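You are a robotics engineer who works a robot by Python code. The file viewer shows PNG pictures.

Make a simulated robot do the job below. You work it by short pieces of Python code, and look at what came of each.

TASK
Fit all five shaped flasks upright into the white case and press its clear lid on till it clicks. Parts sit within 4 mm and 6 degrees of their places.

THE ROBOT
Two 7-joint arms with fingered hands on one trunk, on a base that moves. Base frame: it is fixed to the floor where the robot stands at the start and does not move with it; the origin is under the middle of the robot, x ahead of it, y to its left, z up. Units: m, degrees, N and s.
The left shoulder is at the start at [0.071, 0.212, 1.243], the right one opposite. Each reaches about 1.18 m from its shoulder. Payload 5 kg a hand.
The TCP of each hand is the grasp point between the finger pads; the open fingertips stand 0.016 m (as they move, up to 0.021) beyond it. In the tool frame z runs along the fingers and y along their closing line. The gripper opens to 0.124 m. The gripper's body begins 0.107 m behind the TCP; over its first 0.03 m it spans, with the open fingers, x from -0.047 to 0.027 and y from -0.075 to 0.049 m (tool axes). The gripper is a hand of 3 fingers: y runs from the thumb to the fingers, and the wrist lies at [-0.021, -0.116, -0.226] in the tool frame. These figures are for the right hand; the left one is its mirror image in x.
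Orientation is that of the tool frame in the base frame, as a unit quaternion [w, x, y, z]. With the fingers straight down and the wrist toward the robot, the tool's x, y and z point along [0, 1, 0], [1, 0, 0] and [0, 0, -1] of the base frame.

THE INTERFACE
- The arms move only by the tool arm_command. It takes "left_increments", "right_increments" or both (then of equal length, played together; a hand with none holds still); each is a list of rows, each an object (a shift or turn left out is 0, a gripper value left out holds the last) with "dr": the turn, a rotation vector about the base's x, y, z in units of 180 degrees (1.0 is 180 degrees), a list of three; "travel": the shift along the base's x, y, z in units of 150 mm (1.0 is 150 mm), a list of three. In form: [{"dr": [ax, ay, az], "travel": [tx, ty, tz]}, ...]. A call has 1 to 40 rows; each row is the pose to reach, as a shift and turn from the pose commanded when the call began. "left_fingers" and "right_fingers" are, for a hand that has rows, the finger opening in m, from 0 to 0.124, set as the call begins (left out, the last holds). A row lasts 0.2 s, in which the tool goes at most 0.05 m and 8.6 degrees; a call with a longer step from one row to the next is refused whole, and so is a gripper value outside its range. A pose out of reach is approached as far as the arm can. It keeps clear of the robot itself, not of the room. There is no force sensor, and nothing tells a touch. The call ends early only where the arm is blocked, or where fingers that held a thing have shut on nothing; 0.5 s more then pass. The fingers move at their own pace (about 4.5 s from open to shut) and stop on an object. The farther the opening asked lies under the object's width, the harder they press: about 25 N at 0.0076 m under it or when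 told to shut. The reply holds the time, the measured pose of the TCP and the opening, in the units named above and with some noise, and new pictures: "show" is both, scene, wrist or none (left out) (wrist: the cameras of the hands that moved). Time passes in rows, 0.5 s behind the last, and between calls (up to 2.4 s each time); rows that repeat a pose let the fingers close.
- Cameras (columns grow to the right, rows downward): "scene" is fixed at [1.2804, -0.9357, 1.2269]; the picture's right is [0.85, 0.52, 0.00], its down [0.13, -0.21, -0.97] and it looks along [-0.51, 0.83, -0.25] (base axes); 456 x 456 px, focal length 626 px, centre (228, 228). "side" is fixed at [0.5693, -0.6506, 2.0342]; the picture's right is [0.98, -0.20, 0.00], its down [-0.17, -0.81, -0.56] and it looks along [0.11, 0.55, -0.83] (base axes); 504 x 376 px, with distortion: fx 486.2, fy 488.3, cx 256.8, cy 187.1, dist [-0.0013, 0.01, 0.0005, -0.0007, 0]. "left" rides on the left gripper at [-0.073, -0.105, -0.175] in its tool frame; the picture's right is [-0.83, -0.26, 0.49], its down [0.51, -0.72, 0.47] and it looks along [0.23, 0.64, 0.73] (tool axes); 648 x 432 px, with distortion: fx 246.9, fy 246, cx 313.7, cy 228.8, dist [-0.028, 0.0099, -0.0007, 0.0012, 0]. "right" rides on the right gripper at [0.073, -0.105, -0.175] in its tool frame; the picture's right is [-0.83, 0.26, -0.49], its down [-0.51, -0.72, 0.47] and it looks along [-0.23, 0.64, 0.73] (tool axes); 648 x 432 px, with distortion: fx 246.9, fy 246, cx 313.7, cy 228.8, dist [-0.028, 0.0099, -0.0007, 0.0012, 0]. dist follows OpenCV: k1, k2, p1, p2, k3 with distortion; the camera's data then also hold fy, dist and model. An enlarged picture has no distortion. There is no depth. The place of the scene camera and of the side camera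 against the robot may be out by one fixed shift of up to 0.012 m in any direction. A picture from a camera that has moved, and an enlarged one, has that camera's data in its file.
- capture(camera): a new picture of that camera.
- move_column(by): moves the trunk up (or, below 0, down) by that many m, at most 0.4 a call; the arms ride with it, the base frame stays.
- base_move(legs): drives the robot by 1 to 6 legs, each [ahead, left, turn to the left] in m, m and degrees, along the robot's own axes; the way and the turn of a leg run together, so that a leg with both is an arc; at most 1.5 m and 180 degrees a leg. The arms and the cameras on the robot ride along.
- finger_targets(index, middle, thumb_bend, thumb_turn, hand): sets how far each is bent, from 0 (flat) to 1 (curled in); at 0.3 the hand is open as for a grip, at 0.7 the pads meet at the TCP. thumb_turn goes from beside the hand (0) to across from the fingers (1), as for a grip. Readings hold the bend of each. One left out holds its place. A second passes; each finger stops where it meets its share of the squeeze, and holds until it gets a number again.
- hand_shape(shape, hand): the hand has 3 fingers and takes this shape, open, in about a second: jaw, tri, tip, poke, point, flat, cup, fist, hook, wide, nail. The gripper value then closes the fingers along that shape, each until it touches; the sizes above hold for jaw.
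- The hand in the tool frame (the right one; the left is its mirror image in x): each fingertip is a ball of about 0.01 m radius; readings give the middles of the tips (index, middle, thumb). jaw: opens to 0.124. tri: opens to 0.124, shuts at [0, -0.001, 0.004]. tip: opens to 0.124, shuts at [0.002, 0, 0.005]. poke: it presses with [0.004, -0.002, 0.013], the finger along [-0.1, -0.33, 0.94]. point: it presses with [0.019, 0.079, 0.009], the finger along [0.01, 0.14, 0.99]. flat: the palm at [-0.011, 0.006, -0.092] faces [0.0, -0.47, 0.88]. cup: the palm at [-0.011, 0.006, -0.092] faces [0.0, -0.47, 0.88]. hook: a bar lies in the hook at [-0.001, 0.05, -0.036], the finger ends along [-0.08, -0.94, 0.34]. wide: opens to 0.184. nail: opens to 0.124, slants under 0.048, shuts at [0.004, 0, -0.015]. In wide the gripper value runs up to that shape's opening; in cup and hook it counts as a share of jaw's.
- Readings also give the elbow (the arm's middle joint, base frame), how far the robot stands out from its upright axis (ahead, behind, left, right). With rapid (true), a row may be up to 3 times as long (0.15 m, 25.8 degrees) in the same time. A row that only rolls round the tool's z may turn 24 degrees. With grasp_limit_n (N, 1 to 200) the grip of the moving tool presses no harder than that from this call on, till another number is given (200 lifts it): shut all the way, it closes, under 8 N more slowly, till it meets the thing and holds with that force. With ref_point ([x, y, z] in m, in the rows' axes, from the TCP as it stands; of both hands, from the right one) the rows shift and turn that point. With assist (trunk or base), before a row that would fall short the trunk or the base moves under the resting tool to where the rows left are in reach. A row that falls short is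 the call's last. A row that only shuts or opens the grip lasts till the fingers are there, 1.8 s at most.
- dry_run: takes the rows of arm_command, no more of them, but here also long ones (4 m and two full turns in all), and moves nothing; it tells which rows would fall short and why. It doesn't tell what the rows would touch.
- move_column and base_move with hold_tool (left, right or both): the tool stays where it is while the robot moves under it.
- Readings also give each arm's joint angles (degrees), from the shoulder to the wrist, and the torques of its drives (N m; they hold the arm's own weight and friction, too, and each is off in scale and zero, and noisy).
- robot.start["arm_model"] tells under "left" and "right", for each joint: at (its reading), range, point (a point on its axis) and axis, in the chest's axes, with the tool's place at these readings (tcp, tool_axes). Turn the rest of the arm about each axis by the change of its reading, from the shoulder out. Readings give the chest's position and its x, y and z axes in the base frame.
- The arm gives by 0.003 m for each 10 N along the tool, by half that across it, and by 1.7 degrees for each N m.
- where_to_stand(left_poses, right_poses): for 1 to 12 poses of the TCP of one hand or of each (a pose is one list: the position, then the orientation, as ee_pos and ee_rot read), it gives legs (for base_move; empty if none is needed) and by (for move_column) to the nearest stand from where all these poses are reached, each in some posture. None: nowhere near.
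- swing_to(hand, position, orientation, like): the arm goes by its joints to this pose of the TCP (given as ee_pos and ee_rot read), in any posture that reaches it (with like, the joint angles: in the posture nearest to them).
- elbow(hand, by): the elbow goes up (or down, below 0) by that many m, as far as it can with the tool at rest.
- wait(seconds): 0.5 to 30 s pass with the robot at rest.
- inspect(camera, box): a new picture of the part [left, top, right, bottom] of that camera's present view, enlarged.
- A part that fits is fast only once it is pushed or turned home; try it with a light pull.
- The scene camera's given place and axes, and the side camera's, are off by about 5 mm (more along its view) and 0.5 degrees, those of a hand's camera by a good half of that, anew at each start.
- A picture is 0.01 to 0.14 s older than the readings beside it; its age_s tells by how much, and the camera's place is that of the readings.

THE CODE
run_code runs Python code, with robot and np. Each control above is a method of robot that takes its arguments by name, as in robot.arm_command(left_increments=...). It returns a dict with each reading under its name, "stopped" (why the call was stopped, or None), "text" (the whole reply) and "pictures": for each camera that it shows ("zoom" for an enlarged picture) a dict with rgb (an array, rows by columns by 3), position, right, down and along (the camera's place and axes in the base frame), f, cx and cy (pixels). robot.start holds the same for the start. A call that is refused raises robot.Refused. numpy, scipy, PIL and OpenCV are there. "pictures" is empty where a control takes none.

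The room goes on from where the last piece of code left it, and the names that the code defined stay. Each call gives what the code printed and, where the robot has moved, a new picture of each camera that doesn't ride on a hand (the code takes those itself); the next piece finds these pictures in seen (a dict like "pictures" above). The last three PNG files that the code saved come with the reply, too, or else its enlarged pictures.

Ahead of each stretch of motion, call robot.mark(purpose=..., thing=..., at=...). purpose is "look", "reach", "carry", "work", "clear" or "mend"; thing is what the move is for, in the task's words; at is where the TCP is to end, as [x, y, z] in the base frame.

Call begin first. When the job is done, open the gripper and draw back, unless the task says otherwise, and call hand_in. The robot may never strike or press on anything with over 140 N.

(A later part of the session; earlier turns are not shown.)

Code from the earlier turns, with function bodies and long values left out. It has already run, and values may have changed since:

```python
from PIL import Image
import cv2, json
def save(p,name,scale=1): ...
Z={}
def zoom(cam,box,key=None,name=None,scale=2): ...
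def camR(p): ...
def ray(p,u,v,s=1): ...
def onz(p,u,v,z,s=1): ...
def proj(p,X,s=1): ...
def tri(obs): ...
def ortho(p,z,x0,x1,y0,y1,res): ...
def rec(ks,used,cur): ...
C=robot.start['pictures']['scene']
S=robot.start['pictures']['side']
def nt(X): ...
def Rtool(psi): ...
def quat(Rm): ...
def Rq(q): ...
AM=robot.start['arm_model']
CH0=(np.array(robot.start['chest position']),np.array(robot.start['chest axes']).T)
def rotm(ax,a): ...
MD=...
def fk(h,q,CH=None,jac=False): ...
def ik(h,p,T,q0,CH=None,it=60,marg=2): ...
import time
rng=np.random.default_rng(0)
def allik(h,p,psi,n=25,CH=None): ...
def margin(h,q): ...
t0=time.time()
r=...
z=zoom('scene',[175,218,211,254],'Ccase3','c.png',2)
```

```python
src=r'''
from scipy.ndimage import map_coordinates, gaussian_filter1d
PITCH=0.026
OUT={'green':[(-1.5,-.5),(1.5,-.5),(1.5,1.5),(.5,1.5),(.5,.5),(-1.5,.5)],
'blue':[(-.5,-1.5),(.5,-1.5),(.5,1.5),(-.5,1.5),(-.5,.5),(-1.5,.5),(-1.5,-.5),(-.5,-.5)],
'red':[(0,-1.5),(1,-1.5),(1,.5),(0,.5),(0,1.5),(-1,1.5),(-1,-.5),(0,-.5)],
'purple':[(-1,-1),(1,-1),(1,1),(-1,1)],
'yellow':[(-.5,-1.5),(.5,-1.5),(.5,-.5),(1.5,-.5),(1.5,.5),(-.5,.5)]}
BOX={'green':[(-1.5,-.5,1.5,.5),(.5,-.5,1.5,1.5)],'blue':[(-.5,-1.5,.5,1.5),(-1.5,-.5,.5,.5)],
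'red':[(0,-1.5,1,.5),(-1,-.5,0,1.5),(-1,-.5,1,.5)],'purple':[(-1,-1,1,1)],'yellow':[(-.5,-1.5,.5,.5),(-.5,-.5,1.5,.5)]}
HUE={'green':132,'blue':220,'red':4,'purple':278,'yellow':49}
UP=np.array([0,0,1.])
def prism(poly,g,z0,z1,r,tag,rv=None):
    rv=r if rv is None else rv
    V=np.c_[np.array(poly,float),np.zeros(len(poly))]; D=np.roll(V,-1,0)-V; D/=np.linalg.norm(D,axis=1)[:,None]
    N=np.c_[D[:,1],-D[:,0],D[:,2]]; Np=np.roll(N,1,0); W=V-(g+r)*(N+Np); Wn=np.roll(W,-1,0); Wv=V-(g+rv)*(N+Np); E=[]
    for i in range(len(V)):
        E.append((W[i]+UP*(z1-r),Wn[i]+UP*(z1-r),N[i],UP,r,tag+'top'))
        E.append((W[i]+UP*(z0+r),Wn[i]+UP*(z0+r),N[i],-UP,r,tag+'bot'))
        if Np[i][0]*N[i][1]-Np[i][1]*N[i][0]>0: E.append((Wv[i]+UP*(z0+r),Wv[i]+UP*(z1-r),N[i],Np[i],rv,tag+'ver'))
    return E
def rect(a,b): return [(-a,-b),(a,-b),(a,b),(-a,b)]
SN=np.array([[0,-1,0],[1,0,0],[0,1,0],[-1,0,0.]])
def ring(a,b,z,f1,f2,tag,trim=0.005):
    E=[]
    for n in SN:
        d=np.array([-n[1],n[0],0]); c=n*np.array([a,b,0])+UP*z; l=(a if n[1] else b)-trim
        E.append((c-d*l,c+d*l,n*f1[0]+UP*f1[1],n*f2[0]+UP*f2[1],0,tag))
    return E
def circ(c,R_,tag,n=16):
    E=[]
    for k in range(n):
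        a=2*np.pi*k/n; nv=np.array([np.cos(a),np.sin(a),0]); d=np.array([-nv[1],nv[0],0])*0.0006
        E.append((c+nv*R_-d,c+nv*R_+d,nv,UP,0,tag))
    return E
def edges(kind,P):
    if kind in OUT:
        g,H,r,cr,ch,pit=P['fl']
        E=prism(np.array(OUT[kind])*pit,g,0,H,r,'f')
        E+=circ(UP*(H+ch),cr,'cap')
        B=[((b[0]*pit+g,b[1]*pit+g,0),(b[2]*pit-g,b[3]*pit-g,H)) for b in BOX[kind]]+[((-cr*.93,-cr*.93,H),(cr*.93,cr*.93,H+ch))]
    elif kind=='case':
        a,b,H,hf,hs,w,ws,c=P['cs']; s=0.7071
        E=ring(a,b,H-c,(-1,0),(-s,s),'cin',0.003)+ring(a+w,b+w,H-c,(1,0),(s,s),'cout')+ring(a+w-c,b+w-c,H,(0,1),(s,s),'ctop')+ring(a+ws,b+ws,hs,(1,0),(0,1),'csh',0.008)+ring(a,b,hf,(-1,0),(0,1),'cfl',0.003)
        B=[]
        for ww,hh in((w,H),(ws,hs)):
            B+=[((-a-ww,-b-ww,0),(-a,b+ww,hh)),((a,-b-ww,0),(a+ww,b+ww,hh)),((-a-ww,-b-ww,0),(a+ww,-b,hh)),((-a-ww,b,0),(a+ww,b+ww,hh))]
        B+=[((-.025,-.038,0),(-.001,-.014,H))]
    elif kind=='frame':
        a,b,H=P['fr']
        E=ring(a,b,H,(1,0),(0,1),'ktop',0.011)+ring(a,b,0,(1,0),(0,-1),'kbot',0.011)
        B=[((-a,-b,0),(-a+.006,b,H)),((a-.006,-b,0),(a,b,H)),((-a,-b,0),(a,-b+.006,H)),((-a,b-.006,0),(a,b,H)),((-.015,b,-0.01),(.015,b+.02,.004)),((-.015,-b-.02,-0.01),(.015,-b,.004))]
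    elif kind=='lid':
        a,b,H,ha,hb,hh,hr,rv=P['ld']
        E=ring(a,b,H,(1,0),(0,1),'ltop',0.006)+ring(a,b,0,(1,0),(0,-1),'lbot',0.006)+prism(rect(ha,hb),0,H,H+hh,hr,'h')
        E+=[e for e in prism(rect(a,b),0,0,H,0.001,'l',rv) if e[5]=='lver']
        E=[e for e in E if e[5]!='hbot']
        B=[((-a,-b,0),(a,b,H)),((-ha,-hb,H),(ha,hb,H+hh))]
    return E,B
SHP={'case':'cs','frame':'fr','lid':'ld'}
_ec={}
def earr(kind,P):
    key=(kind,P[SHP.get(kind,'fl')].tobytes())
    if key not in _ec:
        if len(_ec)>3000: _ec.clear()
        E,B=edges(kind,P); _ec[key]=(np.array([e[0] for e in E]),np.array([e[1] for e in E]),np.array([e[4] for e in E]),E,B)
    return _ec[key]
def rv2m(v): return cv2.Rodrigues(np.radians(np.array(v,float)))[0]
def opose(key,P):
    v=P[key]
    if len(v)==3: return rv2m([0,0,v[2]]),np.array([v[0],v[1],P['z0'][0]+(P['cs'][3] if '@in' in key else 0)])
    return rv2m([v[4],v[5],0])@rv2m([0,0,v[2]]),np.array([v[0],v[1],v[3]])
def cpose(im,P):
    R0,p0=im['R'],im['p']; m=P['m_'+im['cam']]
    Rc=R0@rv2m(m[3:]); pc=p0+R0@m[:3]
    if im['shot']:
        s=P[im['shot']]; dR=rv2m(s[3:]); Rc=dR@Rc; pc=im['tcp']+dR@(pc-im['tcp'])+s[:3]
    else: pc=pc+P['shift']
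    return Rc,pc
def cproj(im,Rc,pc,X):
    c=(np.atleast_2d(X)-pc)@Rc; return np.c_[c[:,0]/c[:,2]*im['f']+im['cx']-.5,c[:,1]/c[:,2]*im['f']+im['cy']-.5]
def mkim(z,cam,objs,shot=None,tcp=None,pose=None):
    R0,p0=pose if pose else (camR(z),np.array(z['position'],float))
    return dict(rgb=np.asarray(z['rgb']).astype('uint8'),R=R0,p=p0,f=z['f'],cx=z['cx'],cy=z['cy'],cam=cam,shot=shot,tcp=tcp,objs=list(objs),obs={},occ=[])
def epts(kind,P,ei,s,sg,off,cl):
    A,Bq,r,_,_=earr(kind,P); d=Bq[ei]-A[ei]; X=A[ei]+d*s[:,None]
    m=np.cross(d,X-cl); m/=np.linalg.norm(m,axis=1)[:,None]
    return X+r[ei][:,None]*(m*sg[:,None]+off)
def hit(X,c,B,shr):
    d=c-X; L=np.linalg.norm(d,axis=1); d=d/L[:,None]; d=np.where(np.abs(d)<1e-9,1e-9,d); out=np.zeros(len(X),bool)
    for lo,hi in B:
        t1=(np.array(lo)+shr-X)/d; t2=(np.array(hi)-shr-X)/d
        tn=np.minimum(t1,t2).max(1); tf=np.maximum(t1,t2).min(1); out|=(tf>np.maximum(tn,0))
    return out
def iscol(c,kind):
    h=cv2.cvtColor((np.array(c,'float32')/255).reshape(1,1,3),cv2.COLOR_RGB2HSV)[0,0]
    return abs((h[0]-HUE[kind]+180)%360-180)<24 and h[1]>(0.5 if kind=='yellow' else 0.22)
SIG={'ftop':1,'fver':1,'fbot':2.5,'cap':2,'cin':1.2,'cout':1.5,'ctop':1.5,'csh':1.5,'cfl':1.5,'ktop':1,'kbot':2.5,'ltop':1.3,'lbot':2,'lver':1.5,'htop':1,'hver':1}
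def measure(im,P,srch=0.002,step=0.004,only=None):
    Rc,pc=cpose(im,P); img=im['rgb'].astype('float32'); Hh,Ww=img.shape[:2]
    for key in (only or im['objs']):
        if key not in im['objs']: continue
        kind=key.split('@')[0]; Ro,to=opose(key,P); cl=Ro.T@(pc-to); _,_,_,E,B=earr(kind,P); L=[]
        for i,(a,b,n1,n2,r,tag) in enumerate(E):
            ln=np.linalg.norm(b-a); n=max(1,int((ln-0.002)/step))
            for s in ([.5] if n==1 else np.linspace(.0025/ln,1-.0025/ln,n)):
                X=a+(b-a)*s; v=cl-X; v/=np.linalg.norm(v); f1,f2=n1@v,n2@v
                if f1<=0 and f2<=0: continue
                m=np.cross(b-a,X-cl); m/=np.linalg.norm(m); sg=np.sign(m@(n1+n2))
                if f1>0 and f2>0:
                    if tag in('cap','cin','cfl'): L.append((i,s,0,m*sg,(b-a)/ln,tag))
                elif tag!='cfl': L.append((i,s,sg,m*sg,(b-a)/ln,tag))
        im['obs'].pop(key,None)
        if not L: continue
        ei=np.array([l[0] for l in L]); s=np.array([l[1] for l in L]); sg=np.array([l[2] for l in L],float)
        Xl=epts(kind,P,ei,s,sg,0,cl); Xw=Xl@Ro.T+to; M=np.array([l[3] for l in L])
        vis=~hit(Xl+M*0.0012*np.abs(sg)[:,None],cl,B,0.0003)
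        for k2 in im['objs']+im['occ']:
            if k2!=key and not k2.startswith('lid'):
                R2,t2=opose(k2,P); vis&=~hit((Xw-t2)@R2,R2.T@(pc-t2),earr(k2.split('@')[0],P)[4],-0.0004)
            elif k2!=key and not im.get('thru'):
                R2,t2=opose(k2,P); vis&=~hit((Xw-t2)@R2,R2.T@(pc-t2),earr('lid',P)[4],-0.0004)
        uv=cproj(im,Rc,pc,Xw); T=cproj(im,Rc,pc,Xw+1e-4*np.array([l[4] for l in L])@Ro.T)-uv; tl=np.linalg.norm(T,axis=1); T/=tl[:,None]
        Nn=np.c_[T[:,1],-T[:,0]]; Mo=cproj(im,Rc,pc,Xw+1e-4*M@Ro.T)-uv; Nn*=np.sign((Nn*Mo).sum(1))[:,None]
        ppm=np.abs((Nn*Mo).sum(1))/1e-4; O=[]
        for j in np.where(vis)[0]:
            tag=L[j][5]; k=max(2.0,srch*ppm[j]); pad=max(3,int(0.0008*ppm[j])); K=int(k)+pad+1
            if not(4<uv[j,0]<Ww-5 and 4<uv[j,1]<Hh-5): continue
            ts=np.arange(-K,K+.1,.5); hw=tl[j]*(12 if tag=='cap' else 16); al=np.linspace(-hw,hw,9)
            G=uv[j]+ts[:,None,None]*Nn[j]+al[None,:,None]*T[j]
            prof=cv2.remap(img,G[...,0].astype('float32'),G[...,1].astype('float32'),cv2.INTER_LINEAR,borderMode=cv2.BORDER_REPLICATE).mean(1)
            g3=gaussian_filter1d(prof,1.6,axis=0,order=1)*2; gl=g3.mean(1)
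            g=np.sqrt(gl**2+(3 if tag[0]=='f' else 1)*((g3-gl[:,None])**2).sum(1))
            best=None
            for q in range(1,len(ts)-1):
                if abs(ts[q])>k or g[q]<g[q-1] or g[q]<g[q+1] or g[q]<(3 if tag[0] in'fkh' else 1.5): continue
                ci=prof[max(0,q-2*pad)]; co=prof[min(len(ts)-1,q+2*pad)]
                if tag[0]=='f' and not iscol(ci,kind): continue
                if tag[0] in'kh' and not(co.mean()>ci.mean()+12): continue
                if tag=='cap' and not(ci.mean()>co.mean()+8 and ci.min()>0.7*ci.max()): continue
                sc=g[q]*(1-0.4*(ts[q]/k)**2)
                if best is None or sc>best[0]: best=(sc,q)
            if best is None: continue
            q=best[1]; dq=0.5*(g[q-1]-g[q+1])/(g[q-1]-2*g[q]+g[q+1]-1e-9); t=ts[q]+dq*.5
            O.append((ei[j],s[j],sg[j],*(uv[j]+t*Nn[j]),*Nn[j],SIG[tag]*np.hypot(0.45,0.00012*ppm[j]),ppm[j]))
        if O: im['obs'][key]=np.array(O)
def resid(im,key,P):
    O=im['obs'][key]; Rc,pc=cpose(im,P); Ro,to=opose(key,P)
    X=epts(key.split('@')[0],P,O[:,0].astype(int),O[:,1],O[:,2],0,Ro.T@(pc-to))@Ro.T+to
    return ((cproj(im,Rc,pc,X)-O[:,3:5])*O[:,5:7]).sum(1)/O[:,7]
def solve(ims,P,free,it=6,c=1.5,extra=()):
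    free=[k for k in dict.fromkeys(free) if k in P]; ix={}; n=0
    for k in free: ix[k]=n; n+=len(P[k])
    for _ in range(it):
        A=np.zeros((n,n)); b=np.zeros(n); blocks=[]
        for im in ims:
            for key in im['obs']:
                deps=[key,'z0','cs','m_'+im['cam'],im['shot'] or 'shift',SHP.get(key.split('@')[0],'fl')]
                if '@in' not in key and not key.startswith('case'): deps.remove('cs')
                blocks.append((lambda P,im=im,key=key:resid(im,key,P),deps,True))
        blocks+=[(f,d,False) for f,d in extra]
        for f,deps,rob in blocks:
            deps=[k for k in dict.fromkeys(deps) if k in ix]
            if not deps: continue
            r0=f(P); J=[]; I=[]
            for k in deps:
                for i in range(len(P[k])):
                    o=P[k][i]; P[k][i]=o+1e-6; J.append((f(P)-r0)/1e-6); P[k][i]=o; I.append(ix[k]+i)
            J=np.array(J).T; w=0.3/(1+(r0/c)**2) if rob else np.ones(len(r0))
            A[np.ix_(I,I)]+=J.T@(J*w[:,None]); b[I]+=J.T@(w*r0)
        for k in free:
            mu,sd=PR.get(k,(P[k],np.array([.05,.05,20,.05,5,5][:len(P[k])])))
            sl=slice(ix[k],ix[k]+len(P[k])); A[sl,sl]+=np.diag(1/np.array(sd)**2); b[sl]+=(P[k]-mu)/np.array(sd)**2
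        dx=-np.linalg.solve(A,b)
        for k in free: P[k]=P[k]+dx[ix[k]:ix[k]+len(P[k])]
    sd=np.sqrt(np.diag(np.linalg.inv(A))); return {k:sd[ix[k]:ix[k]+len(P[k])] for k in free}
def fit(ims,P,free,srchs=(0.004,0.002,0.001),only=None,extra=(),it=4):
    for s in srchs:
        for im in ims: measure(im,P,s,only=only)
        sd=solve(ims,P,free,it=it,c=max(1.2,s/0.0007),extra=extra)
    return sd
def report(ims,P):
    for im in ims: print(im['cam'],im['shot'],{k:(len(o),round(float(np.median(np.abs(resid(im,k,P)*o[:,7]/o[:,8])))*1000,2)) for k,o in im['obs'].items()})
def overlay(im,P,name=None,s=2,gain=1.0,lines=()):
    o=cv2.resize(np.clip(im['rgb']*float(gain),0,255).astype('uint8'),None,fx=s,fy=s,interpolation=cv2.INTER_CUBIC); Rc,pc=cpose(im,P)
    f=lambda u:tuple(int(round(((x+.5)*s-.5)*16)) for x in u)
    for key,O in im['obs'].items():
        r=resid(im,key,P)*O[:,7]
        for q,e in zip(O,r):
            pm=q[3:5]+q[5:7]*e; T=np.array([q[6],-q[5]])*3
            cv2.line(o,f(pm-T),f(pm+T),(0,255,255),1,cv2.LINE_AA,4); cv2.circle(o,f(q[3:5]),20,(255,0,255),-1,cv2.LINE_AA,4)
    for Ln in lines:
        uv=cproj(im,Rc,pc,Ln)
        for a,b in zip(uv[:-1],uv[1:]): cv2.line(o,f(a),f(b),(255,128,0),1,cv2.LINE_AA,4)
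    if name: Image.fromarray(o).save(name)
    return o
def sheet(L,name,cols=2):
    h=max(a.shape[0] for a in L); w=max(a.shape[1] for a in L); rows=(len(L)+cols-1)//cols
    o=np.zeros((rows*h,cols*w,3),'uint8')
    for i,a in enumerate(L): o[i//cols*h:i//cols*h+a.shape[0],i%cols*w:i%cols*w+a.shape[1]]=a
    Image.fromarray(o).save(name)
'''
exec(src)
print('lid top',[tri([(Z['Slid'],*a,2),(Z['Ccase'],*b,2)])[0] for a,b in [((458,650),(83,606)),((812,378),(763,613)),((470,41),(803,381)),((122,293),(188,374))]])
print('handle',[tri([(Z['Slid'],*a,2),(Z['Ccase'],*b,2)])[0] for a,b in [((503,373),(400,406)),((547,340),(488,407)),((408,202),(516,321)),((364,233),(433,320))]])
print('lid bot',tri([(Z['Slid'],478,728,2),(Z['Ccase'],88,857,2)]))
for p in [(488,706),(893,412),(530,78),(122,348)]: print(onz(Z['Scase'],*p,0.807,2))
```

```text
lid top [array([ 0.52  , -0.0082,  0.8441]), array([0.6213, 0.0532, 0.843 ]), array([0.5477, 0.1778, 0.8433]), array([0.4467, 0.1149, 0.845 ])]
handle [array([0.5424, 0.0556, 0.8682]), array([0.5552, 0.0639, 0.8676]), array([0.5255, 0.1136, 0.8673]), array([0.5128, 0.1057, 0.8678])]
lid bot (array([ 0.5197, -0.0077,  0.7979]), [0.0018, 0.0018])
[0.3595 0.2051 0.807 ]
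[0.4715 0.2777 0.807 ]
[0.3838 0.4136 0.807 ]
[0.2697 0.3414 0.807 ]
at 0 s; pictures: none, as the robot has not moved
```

```python
f=lambda *a: np.array(a,float)
P={'z0':f(0.799),'fl':f(0.0012,0.044,0.0015,0.0098,0.016,0.026),'cs':f(0.0525,0.0655,0.031,0.003,0.021,0.003,0.0063,0.001),'fr':f(0.067,0.080,0.008),
'ld':f(0.059,0.072,0.046,0.0075,0.029,0.023,0.002,0.005),'shift':np.zeros(3)}
PR={'z0':(f(0.8),f(0.01)),'fl':(P['fl'].copy(),f(.0005,.002,.0005,.0005,.001,.0003)),'cs':(P['cs'].copy(),f(.001,.001,.002,.001,.002,.0005,.001,.0003)),'fr':(P['fr'].copy(),f(.002,.002,.002)),
'ld':(P['ld'].copy(),f(.002,.002,.002,.001,.002,.002,.001,.002)),'shift':(np.zeros(3),f(.005,.005,.005))}
for c in('scene','side'): P['m_'+c]=np.zeros(6); PR['m_'+c]=(np.zeros(6),f(.003,.003,.005,.3,.3,.3))
for c in('left','right'): P['m_'+c]=np.zeros(6); PR['m_'+c]=(np.zeros(6),f(.0018,.0018,.0025,.2,.2,.2))
def newshot(k,sp=.0008,sr=.12): P[k]=np.zeros(6); PR[k]=(np.zeros(6),f(sp,sp,sp,sr,sr,sr)); return k
newshot('L0');newshot('R0')
P.update({'blue@0':f(.6863,-.2515,21.4),'green@0':f(.5975,-.1248,6.3),'red@0':f(.9466,.0129,35.5),'purple@0':f(.9862,-.0938,33.6),'yellow@0':f(.5810,.524,32.5),
'case@0':f(.3705,.308,32.7),'frame':f(.371,.309,32.7),'lid@0':f(.534,.0845,31)})
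TL=np.array(robot.start['left_ee_pos']);TR=np.array(robot.start['right_ee_pos'])
IM={}
for k,objs in dict(Srp=['red@0','purple@0'],Scase=['case@0','frame'],Sblue=['blue@0'],Slid=['lid@0'],Slhand=['yellow@0'],Cgb=['green@0','blue@0'],Crp=['red@0','purple@0'],Ccase=['case@0','frame','lid@0'],
   Rgreen=['green@0'],Rblue=['blue@0'],Lyel=['yellow@0'],Llid=['lid@0'],Lcase=['case@0','frame']).items():
    cam={'S':'side','C':'scene','L':'left','R':'right'}[k[0]]
    IM[k]=mkim(Z[k],cam,objs,{'L':'L0','R':'R0'}.get(k[0]),{'L':TL,'R':TR}.get(k[0]))
IM['Rpur']=mkim(zoom('right',[215,100,305,165],'Rpur'),'right',['purple@0'],'R0',TR)
IM['Lgreen']=mkim(zoom('left',[565,75,648,160],'Lgreen'),'left',['green@0'],'L0',TL)
IM['Rlid']=mkim(zoom('right',[0,175,110,300],'Rlid'),'right',['lid@0'],'R0',TR)
# seed with hand-picked points
cap=f(0,0,.060)
man=[('Sblue','blue@0',cap,506,356,2),('Rblue','blue@0',cap,543,218,1.5),('Cgb','blue@0',cap,362,421,2),('Rgreen','green@0',cap,470,297,1.5),('Cgb','green@0',cap,442,79,2),
('Srp','red@0',cap,389,163,2),('Crp','red@0',cap,447,108,2),('Srp','purple@0',cap,664,487,2),('Crp','purple@0',cap,443,383,2),('Lyel','yellow@0',cap,276,382,1.5),('Slhand','yellow@0',f(.0378,.0118,.044),697,73,2)]
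for (sx,sy),a,b,c in zip([(-1,-1),(1,-1),(1,1),(-1,1)],[(458,650),(812,378),(470,41),(122,293)],[(83,606),(763,613),(803,381),(188,374)],[(883,127),(368,30),(153,371),(628,598)]):
    X=f(sx*.059,sy*.072,.046); man+=[('Slid','lid@0',X,*a,2),('Ccase','lid@0',X,*b,2),('Llid','lid@0',X,*c,1.5)]
for (sx,sy),a,b in zip([(-1,-1),(1,-1),(1,1),(-1,1)],[(475,603),(816,364),(500,76),(164,301)],[(176,266),(701,266),(714,109),(233,109)]):
    X=f(sx*.0553,sy*.0683,.0305); man+=[('Scase','case@0',X,*a,2),('Ccase','case@0',X,*b,2)]
man+=[('Lcase','case@0',f(.0553,-.0683,.0305),320,290,1.5)]
def manres(P):
    o=[]
    for k,key,X,u,v,s in man:
        Ro,to=opose(key,P); o+=list((cproj(IM[k],*cpose(IM[k],P),Ro@X+to)[0]-((f(u,v)+.5)/s-.5))/1.5)
    return np.array(o)
fr=[k for k in P if k not in('fl','cs','fr','ld','frame')]
solve([],P,fr,extra=[(manres,fr)]); print(np.round(manres(P),1))
P['frame']=P['case@0'].copy()
t0=time.time(); sd=fit(list(IM.values()),P,list(P),(0.002,0.001,0.0006)); print(time.time()-t0)
for k in P: print(k,P[k],sd[k])
report(IM.values(),P)
overlay(IM['Scase'],P,'a.png'); overlay(IM['Ccase'],P,'b.png'); sheet([overlay(IM[k],P,s=1) for k in('Rgreen','Lyel','Lcase','Llid','Lgreen','Rpur')],'c.png')
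```

```text
[ 0.   0.2 -0.   0.1  0.2 -0.1 -0.1 -0.1 -0.1  0.4  0.   0.1  0.  -0.1 -0.1  0.3  0.2 -0.2  0.1  0.   0.1 -0.1  0.3 -0.2 -0.5 -0.1 -0.8 -0.1  0.4
 -0.3 -0.1 -0.   0.4  0.1  0.2 -0.  -0.7 -0.5  0.3 -1.3 -0.5 -0.8  0.2 -0.3  0.3  0.4 -0.5  1.2  0.5  0.3 -0.8 -0.7  0.2  0.4  0.7 -0.3  0.2  0.2
  0.4  0.6 -0.1  0.1 -0.1  0.2]
1.8355810642242432
z0 [0.8007] [0.002]
fl [0.0007 0.0449 0.0022 0.0088 0.0153 0.0258] [0.0001 0.0002 0.0003 0.0001 0.0002 0.0001]
cs [0.0523 0.0656 0.0319 0.0042 0.0219 0.0038 0.0071 0.001 ] [0.0002 0.0002 0.0003 0.0003 0.001  0.0001 0.0003 0.0002]
fr [0.0684 0.08   0.0086] [0.0003 0.002  0.0006]
ld [0.0593 0.0725 0.0466 0.0078 0.0297 0.0239 0.0023 0.0044] [0.0002 0.0003 0.0003 0.0001 0.0003 0.0003 0.0007 0.0006]
shift [ 0.0017 -0.004   0.0035] [0.003  0.0031 0.0027]
m_scene [-0.0006 -0.0012  0.0023 -0.1001  0.0762 -0.3384] [0.0023 0.0024 0.0033 0.0286 0.1101 0.0362]
m_side [ 0.0021  0.0012 -0.0033 -0.1448  0.1292  0.1543] [0.0024 0.0022 0.0033 0.0546 0.0904 0.0965]
m_left [ 0.0002 -0.0003  0.0016  0.0749 -0.1557 -0.1091] [0.0015 0.0015 0.0018 0.1297 0.1148 0.122 ]
m_right [-0.0007  0.0003 -0.0015  0.1007 -0.1603  0.1701] [0.0014 0.0014 0.0018 0.1156 0.1205 0.1236]
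L0 [ 0.0001 -0.     -0.0001  0.0127 -0.0551  0.0465] [0.0008 0.0008 0.0008 0.1031 0.1063 0.1067]
R0 [-0.0002  0.0001  0.      0.0827 -0.0267  0.0006] [0.0008 0.0008 0.0008 0.105  0.1029 0.1068]
blue@0 [ 0.6856 -0.2494 20.8156] [0.0017 0.0016 0.1538]
green@0 [ 0.5966 -0.1219  6.1695] [0.0016 0.0015 0.1671]
red@0 [ 0.9519 -0.     34.9418] [0.0021 0.0017 0.2025]
purple@0 [ 0.9913 -0.1069 33.4166] [0.0022 0.0017 0.2426]
yellow@0 [ 0.5821  0.5244 32.5278] [0.002  0.0023 0.242 ]
case@0 [ 0.3767  0.2997 32.7591] [0.0018 0.0018 0.1251]
frame [ 0.3776  0.2983 32.8231] [0.0021 0.0024 0.1318]
lid@0 [ 0.5401  0.0757 30.516 ] [0.0016 0.0015 0.1243]
side None {'red@0': (60, 0.1), 'purple@0': (58, 0.13)}
side None {'case@0': (244, 0.05), 'frame': (88, 0.06)}
side None {'blue@0': (77, 0.12)}
side None {'lid@0': (149, 0.07)}
side None {'yellow@0': (21, 0.11)}
scene None {'green@0': (62, 0.11), 'blue@0': (73, 0.06)}
scene None {'red@0': (44, 0.03), 'purple@0': (50, 0.07)}
scene None {'case@0': (193, 0.05), 'frame': (61, 0.06), 'lid@0': (142, 0.06)}
right R0 {'green@0': (79, 0.13)}
right R0 {'blue@0': (79, 0.1)}
left L0 {'yellow@0': (62, 0.05)}
left L0 {'lid@0': (149, 0.1)}
left L0 {'case@0': (64, 0.02), 'frame': (31, 0.03)}
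right R0 {'purple@0': (50, 0.12)}
left L0 {'green@0': (36, 0.03)}
right R0 {'lid@0': (29, 0.93)}
at 0 s; pictures: a.png, b.png, c.png
```

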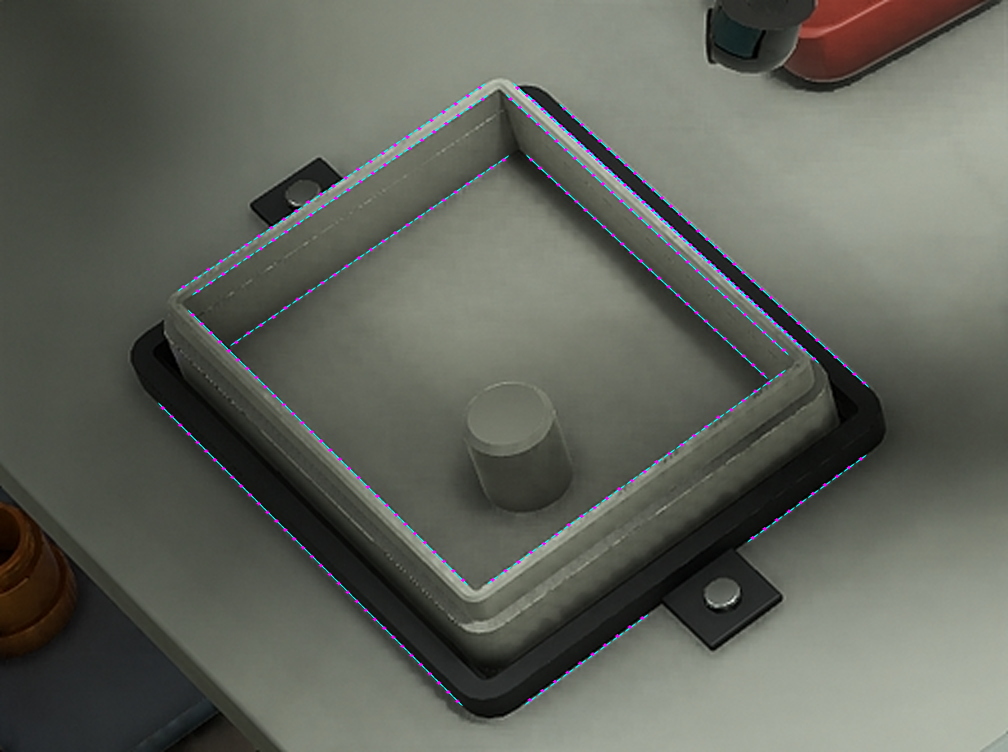

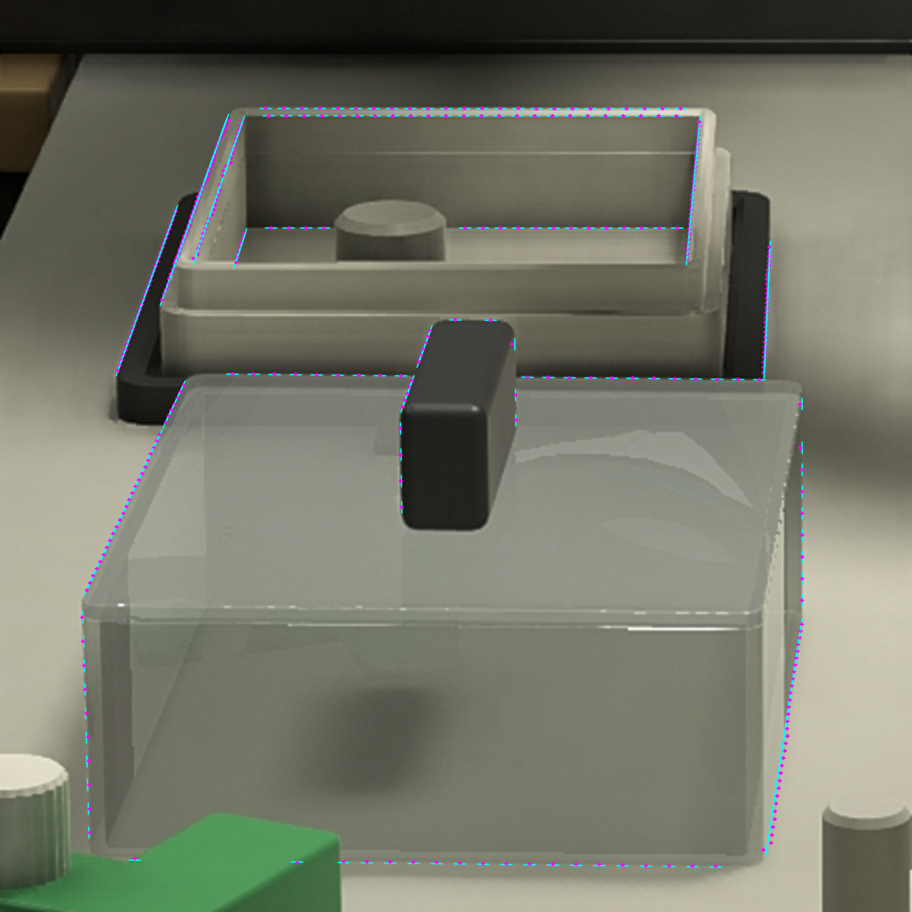

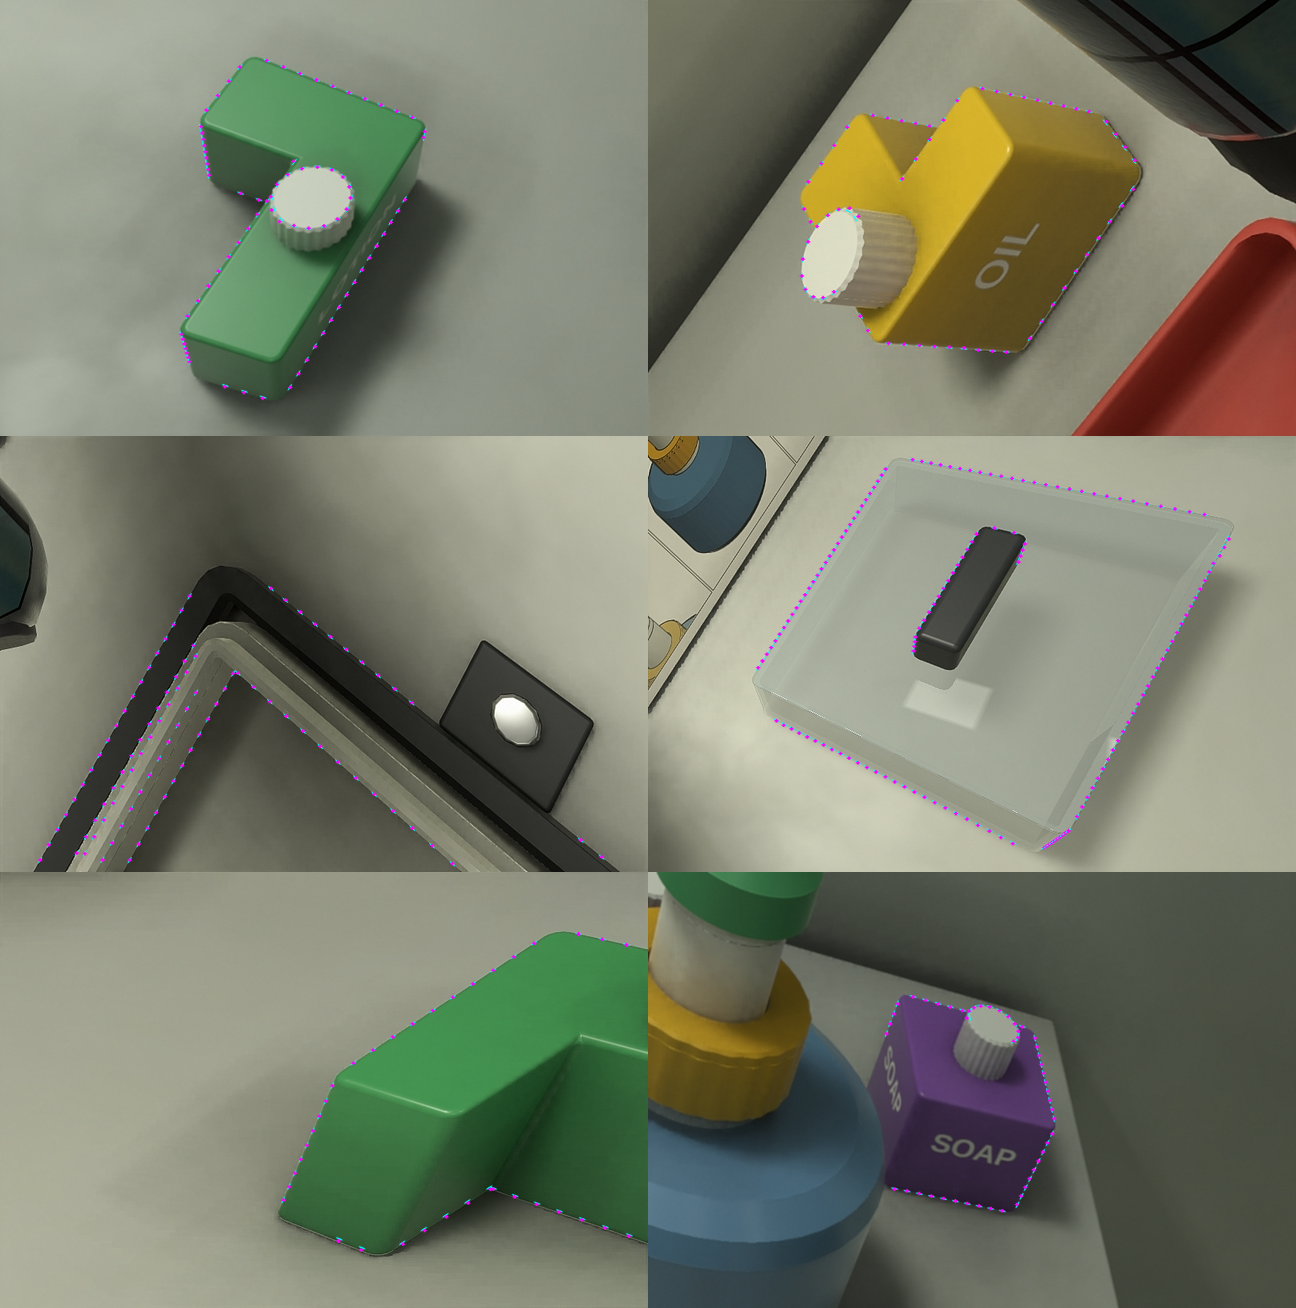

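```python
P['fr'][1]=0.0815; P['frame']=P['case@0'].copy(); PR['fr']=(f(.0684,.0816,.008),f(.0005,.0005,.001))
PR['fl']=(f(.001,.045,.002,.009,.016,.026),f(.0005,.002,.0005,.0005,.001,.0002))
for s in(.005,.003,.002):
    measure(IM['Rlid'],P,s); solve(list(IM.values()),P,list(P),it=4,c=4)
sd=fit(list(IM.values()),P,list(P),(0.001,0.0006))
for k in P: print(k,P[k],sd[k])
report(IM.values(),P)
overlay(IM['Rlid'],P,'a.png',1.5)
def cal(p,cam):
    im=mkim(p,cam,[]); Rc,pc=cpose(im,P); q=dict(p); q.update(position=pc,right=Rc[:,0],down=Rc[:,1],along=Rc[:,2],cx=p['cx']-.5,cy=p['cy']-.5); return q
Sc,Cc=cal(S,'side'),cal(C,'scene')
for name,a,b in [('poster TR',(311,153),(322,169)),('poster TL',(205,69),(298,141)),('poster BR',(268,240),(234,311)),('mister top',(318,211),(291,237)),('peg brown',(314,279),(214,292)),('peg white',(299,266),(214,286)),('table corner far',(398,240),(427,385)),('table corner near',(279,373),(71,387))]:
    X,e=tri([(Sc,*a,1),(Cc,*b,1)]); print(name,X,nt(X),e)
print('wall foot',nt(onz(Sc,420,366,0.08)),nt(onz(Sc,360,316,0.08)))
for h,name in [('right','green'),('right','blue'),('right','red'),('right','purple'),('right','lid')]:
    print(h,name); p=(*P[name+'@0'][:2],0.862)
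    for psi in range(-20,130,20):
        o=allik(h,p,psi,n=50); oo=[]
        for q,Pj in o:
            q=q.copy()
            if q[5]>0: q[4]=(q[4]+360)%360-180; q[5]=-q[5]; q[6]=(q[6]+360)%360-180
            if Pj[3][1]<-0.15: oo.append((q,Pj[3]))
        s=''
        for ez in(1.05,1.25):
            if oo: b=min(oo,key=lambda x:abs(x[1][2]-ez)); s+=' | %s el %s'%(np.round(b[0]).astype(int),np.round(b[1],2))
        print(psi,s)
```

```text
z0 [0.7998] [0.0019]
fl [0.0007 0.045  0.0024 0.0087 0.0154 0.0259] [0.0001 0.0002 0.0003 0.0001 0.0002 0.0001]
cs [0.0523 0.0655 0.0318 0.0041 0.0219 0.0038 0.0071 0.001 ] [0.0002 0.0002 0.0003 0.0003 0.0009 0.0001 0.0003 0.0002]
fr [0.0684 0.0816 0.0086] [0.0002 0.0005 0.0005]
ld [0.0593 0.0725 0.0466 0.0078 0.0298 0.024  0.0023 0.0037] [0.0002 0.0002 0.0002 0.0001 0.0003 0.0003 0.0007 0.0004]
shift [ 0.0003 -0.0037  0.0034] [0.0029 0.003  0.0027]
m_scene [ 0.0009 -0.0015  0.0004 -0.1504  0.0728 -0.3299] [0.0023 0.0023 0.0032 0.0274 0.1099 0.0361]
m_side [ 0.0001  0.002  -0.0029 -0.1151  0.2639  0.0923] [0.0023 0.0022 0.0032 0.053  0.086  0.0957]
m_left [ 0.0005 -0.0006  0.0023  0.0082 -0.1545 -0.0508] [0.0015 0.0015 0.0018 0.1283 0.1145 0.1214]
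m_right [-0.0008  0.0001 -0.0024  0.066  -0.1758  0.1348] [0.0014 0.0014 0.0017 0.1152 0.1192 0.1232]
L0 [ 0.0002 -0.0001 -0.0002  0.0388 -0.028   0.0477] [0.0008 0.0008 0.0008 0.1029 0.106  0.1067]
R0 [-0.0002  0.0002  0.0001  0.0729 -0.01    0.0047] [0.0008 0.0008 0.0008 0.1048 0.1028 0.1068]
blue@0 [ 0.6855 -0.2492 20.769 ] [0.0017 0.0016 0.1523]
green@0 [ 0.5962 -0.1213  6.1054] [0.0016 0.0014 0.1577]
red@0 [ 0.9523  0.0006 34.9286] [0.002  0.0017 0.2018]
purple@0 [ 0.9917 -0.1063 33.4572] [0.0021 0.0017 0.2373]
yellow@0 [ 0.5825  0.5247 32.4678] [0.002  0.0022 0.2388]
case@0 [ 0.377   0.2997 32.7606] [0.0018 0.0017 0.125 ]
frame [ 0.3769  0.2998 32.8105] [0.0018 0.0017 0.1308]
lid@0 [ 0.5403  0.0758 30.4685] [0.0016 0.0014 0.1229]
side None {'red@0': (59, 0.06), 'purple@0': (58, 0.09)}
side None {'case@0': (244, 0.05), 'frame': (88, 0.03)}
side None {'blue@0': (78, 0.11)}
side None {'lid@0': (159, 0.11)}
side None {'yellow@0': (20, 0.08)}
scene None {'green@0': (62, 0.08), 'blue@0': (73, 0.11)}
scene None {'red@0': (44, 0.06), 'purple@0': (50, 0.07)}
scene None {'case@0': (194, 0.04), 'frame': (62, 0.05), 'lid@0': (142, 0.05)}
right R0 {'green@0': (80, 0.08)}
right R0 {'blue@0': (78, 0.12)}
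left L0 {'yellow@0': (62, 0.07)}
left L0 {'lid@0': (159, 0.04)}
left L0 {'case@0': (65, 0.02), 'frame': (31, 0.02)}
right R0 {'purple@0': (51, 0.08)}
left L0 {'green@0': (38, 0.09)}
right R0 {'lid@0': (40, 0.02)}
poster TR [0.864  0.0534 1.0638] [ 0.7574 -0.4192  1.0638] [0.0002, 0.0002]
poster TL [0.6481 0.4118 1.0632] [ 0.7678 -0.0009  1.0632] [0.0013, 0.0013]
poster BR [ 0.7402 -0.0322  0.8056] [ 0.607  -0.4249  0.8056] [0.0018, 0.0018]
mister top [ 0.8619 -0.0599  0.968 ] [ 0.6947 -0.5136  0.968 ] [0.0016, 0.0016]
peg brown [ 0.8138 -0.2147  0.9129] [ 0.571  -0.6183  0.9129] [0.0025, 0.0025]
peg white [ 0.7869 -0.1706  0.9043] [ 0.572  -0.5667  0.9043] [0.0012, 0.0012]
table corner far [ 1.1045 -0.1069  0.7989] [ 0.8741 -0.6836  0.7989] [0.0, 0.0]
table corner near [ 0.6885 -0.3872  0.8027] [ 0.3727 -0.6965  0.8027] [0.0045, 0.0045]
wall foot [ 0.921  -0.9699  0.08  ] [ 0.9094 -0.6813  0.08  ]
right green
-20  | [  84   46  -77  130   29 -101   95] el [ 0.38 -0.53  1.06] | [ 120   43 -117  130   40  -85  117] el [ 0.44 -0.51  1.25]
0  | [ 82  51 -75 132  30 -86  76] el [ 0.34 -0.56  1.07] | [ 121   48 -119  132   35  -71   99] el [ 0.41 -0.55  1.25]
20  | [ 63  50 -51 130  35 -78  45] el [ 0.29 -0.56  0.99] | [ 117   54 -114  130   37  -57   75] el [ 0.38 -0.58  1.23]
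40  | [ 73  56 -61 127  51 -62  27] el [ 0.29 -0.59  1.06] | [-55 125  57 127  46 -39  53] el [ 0.37 -0.59  1.27]
60  | [ 67  53 -50 122  67 -64  -4] el [ 0.29 -0.58  1.02] | [ 118   58 -112  122   72  -35   10] el [ 0.36 -0.6   1.23]
80  | [ 76  54 -59 116  84 -63 -29] el [ 0.31 -0.58  1.05] | [ 121   55 -115  116  101  -35  -30] el [ 0.37 -0.59  1.25]
100  | [ 75  49 -55 110  93 -75 -51] el [ 0.34 -0.55  1.03] | [-58 129  64 110 120 -44 -61] el [ 0.4  -0.56  1.26]
120  | [ 84  47 -66 104 103 -81 -70] el [ 0.37 -0.54  1.07] | [ 117   48 -109  104  124  -59  -80] el [ 0.42 -0.54  1.23]
right blue
-20  | [ 81  57 -68 120  33 -85  80] el [ 0.32 -0.59  1.09] | [ 112   58 -105  120   39  -75   95] el [ 0.36 -0.6   1.21]
0  | [ 69  58 -53 120  37 -74  55] el [ 0.28 -0.6   1.05] | [ 122   60 -118  120   41  -56   80] el [ 0.34 -0.61  1.25]
20  | [ 74  62 -59 117  50 -60  34] el [ 0.27 -0.62  1.09] | [ 125   62 -121  117   50  -40   55] el [ 0.32 -0.62  1.26]
40  | [ 67  60 -48 112  66 -59   2] el [ 0.26 -0.61  1.06] | [ 121   64 -115  112   74  -33   15] el [ 0.31 -0.63  1.25]
60  | [ 67  56 -43 106  81 -64 -26] el [ 0.27 -0.6   1.04] | [ 119   62 -113  106  102  -35  -27] el [ 0.32 -0.62  1.24]
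80  | [ 70  53 -44  99  92 -73 -49] el [ 0.3  -0.58  1.04] | [ 122   58 -116   99  123  -44  -60] el [ 0.35 -0.6   1.25]
100  | [ 76  50 -50  92 100 -83 -68] el [ 0.33 -0.56  1.05] | [ 120   54 -114   92  131  -57  -82] el [ 0.38 -0.58  1.25]
120  | [ 77  44 -47  86  99 -98 -85] el [ 0.36 -0.53  1.03] | [ -57  132   61   86  137  -67 -101] el [ 0.41 -0.55  1.27]
right red
-20  | [ 90  10 -60  65  22 -82  64] el [ 0.5  -0.27  1.04] | [ 117   12 -112   65   60  -63   87] el [ 0.55 -0.28  1.23]
0  | [ 90  15 -61  68  31 -71  46] el [ 0.5  -0.3   1.05] | [ 124   12 -126   68   71  -42   73] el [ 0.54 -0.29  1.29]
20  | [ 92  18 -64  66  47 -61  25] el [ 0.5  -0.33  1.06] | [ 129   10 -139   66   96  -23   44] el [ 0.54 -0.27  1.32]
40  | [ 88  15 -51  61  55 -63  -8] el [ 0.49 -0.31  1.04] | [ 120   17 -121   61  110  -29   -2] el [ 0.54 -0.32  1.25]
60  | [ 92  13 -53  51  72 -65 -36] el [ 0.51 -0.29  1.06] | [ 120   13 -126   51  146  -36  -49] el [ 0.54 -0.29  1.25]
80  | [ 90  -8   5  34  28 -88 -75] el [ 0.51 -0.15  1.07] | [ 120    4 -144   34 -179  -55  -83] el [ 0.55 -0.22  1.24]
100 
120 
right purple
-20  | [ 87  14 -49  61  19 -78  53] el [ 0.49 -0.3   1.03] | [ 120   17 -120   61   68  -53   81] el [ 0.54 -0.32  1.25]
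0  | [ 91  20 -60  62  38 -65  38] el [ 0.49 -0.35  1.06] | [ 124   18 -128   62   79  -37   60] el [ 0.53 -0.33  1.28]
20  | [ 90  20 -55  59  49 -60  10] el [ 0.49 -0.35  1.06] | [ 127   16 -139   59  114  -22   18] el [ 0.53 -0.32  1.3 ]
40  | [ 87  14 -37  51  53 -66 -24] el [ 0.49 -0.31  1.03] | [ 124   17 -136   51  148  -28  -34] el [ 0.54 -0.33  1.28]
60  | [ 89   1  -3  37  35 -80 -60] el [ 0.51 -0.22  1.05] | [ 121   11 -145   37  178  -45  -71] el [ 0.55 -0.28  1.25]
80 
100 
120 
right lid
-20  | [  95   20  -92  124   35 -113  116] el [ 0.5  -0.34  1.07] | [ 120   14 -115  124   52  -94  136] el [ 0.54 -0.3   1.26]
0  | [  86   25  -83  128   26 -104   90] el [ 0.46 -0.38  1.02] | [ 125   17 -120  128   44  -81  122] el [ 0.54 -0.32  1.29]
20  | [ 80  29 -76 129  26 -92  67] el [ 0.42 -0.42  0.99] | [ 120   25 -116  129   37  -71  100] el [ 0.52 -0.39  1.26]
40  | [ 85  34 -80 128  36 -75  51] el [ 0.43 -0.45  1.03] | [ 122   29 -118  128   37  -54   81] el [ 0.5  -0.42  1.27]
60  | [ 92  37 -84 125  50 -60  30] el [ 0.44 -0.47  1.08] | [ 127   30 -124  125   44  -35   60] el [ 0.5  -0.42  1.3 ]
80  | [ 80  35 -69 120  65 -66  -4] el [ 0.41 -0.46  1.01] | [-64 145  70 120  72 -36  11] el [ 0.48 -0.46  1.23]
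100  | [ 85  34 -73 114  82 -66 -28] el [ 0.43 -0.45  1.03] | [ 123   31 -118  114  105  -31  -31] el [ 0.5  -0.43  1.27]
120  | [ 77  26 -61 108  87 -83 -50] el [ 0.42 -0.4   0.98] | [ 123   27 -117  108  123  -41  -62] el [ 0.51 -0.4   1.27]
at 0 s; pictures: a.png
```

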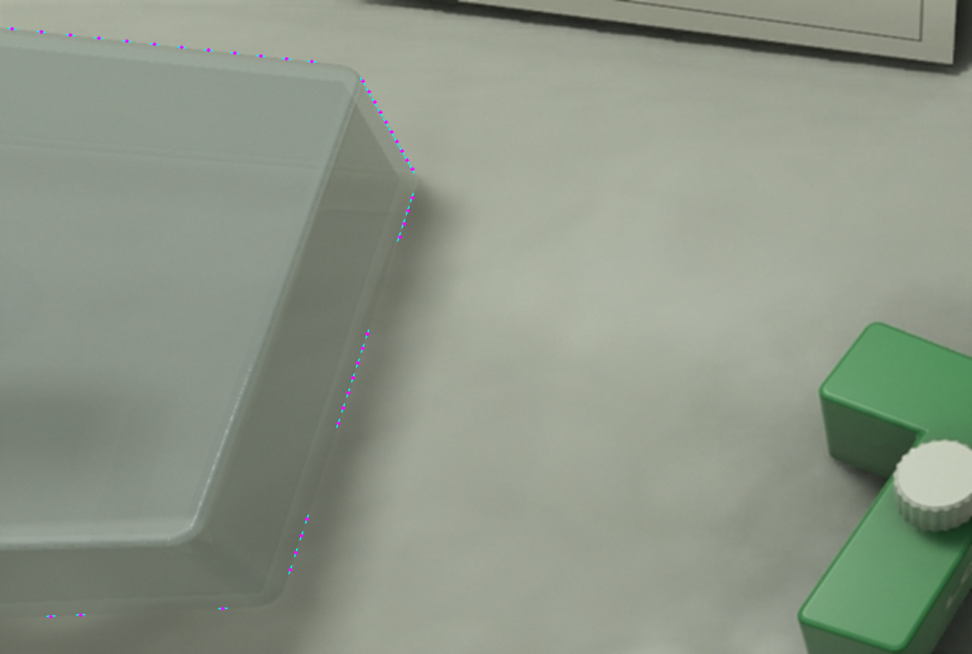

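```python
def tipsw(rd,h): return np.array(rd[h+'_ee_pos'])+np.array(rd[h+'_fingertips'])@Rq(rd[h+'_ee_rot']).T
def ballc(im,X,r=0.01):
    Rc,pc=cpose(im,P); v=X-pc; v/=np.linalg.norm(v); a=np.cross(v,[0.1,0.2,1]); a/=np.linalg.norm(a); b=np.cross(v,a); t=np.linspace(0,2*np.pi,40)[:,None]
    return X+r*(np.cos(t)*a+np.sin(t)*b)
def boxfor(pic,X,pad=4):
    uv=proj(pic,X); Hh,Ww=pic['rgb'].shape[:2]; lo=uv.min(0)-pad; hi=uv.max(0)+pad
    return [max(0,lo[0]),max(0,lo[1]),min(Ww,hi[0]),min(Hh,hi[1])]
def cube(c,r,rz=None): return np.array([[i*r,j*r,k*(rz or r)] for i in(-1,1) for j in(-1,1) for k in(-1,1)])+c
L_=[]
for h,shot,T_ in(('left','L0',TL),('right','R0',TR)):
    tw=tipsw(robot.start,h); row=[]
    for cam,pic in(('scene',Cc),(h,robot.start['pictures'][h])):
        for ids in([2],[0,1]):
            z=zoom(cam,boxfor(pic,np.vstack([cube(tw[i],0.013) for i in ids])))
            im=mkim(z,cam,[],shot if cam==h else None,T_); row.append(overlay(im,P,s=1,gain=1.5,lines=[ballc(im,tw[i]) for i in ids]))
    sheet(row,'a.png' if h=='left' else 'b.png')
```

```text
at 0 s; pictures: a.png, b.png
```

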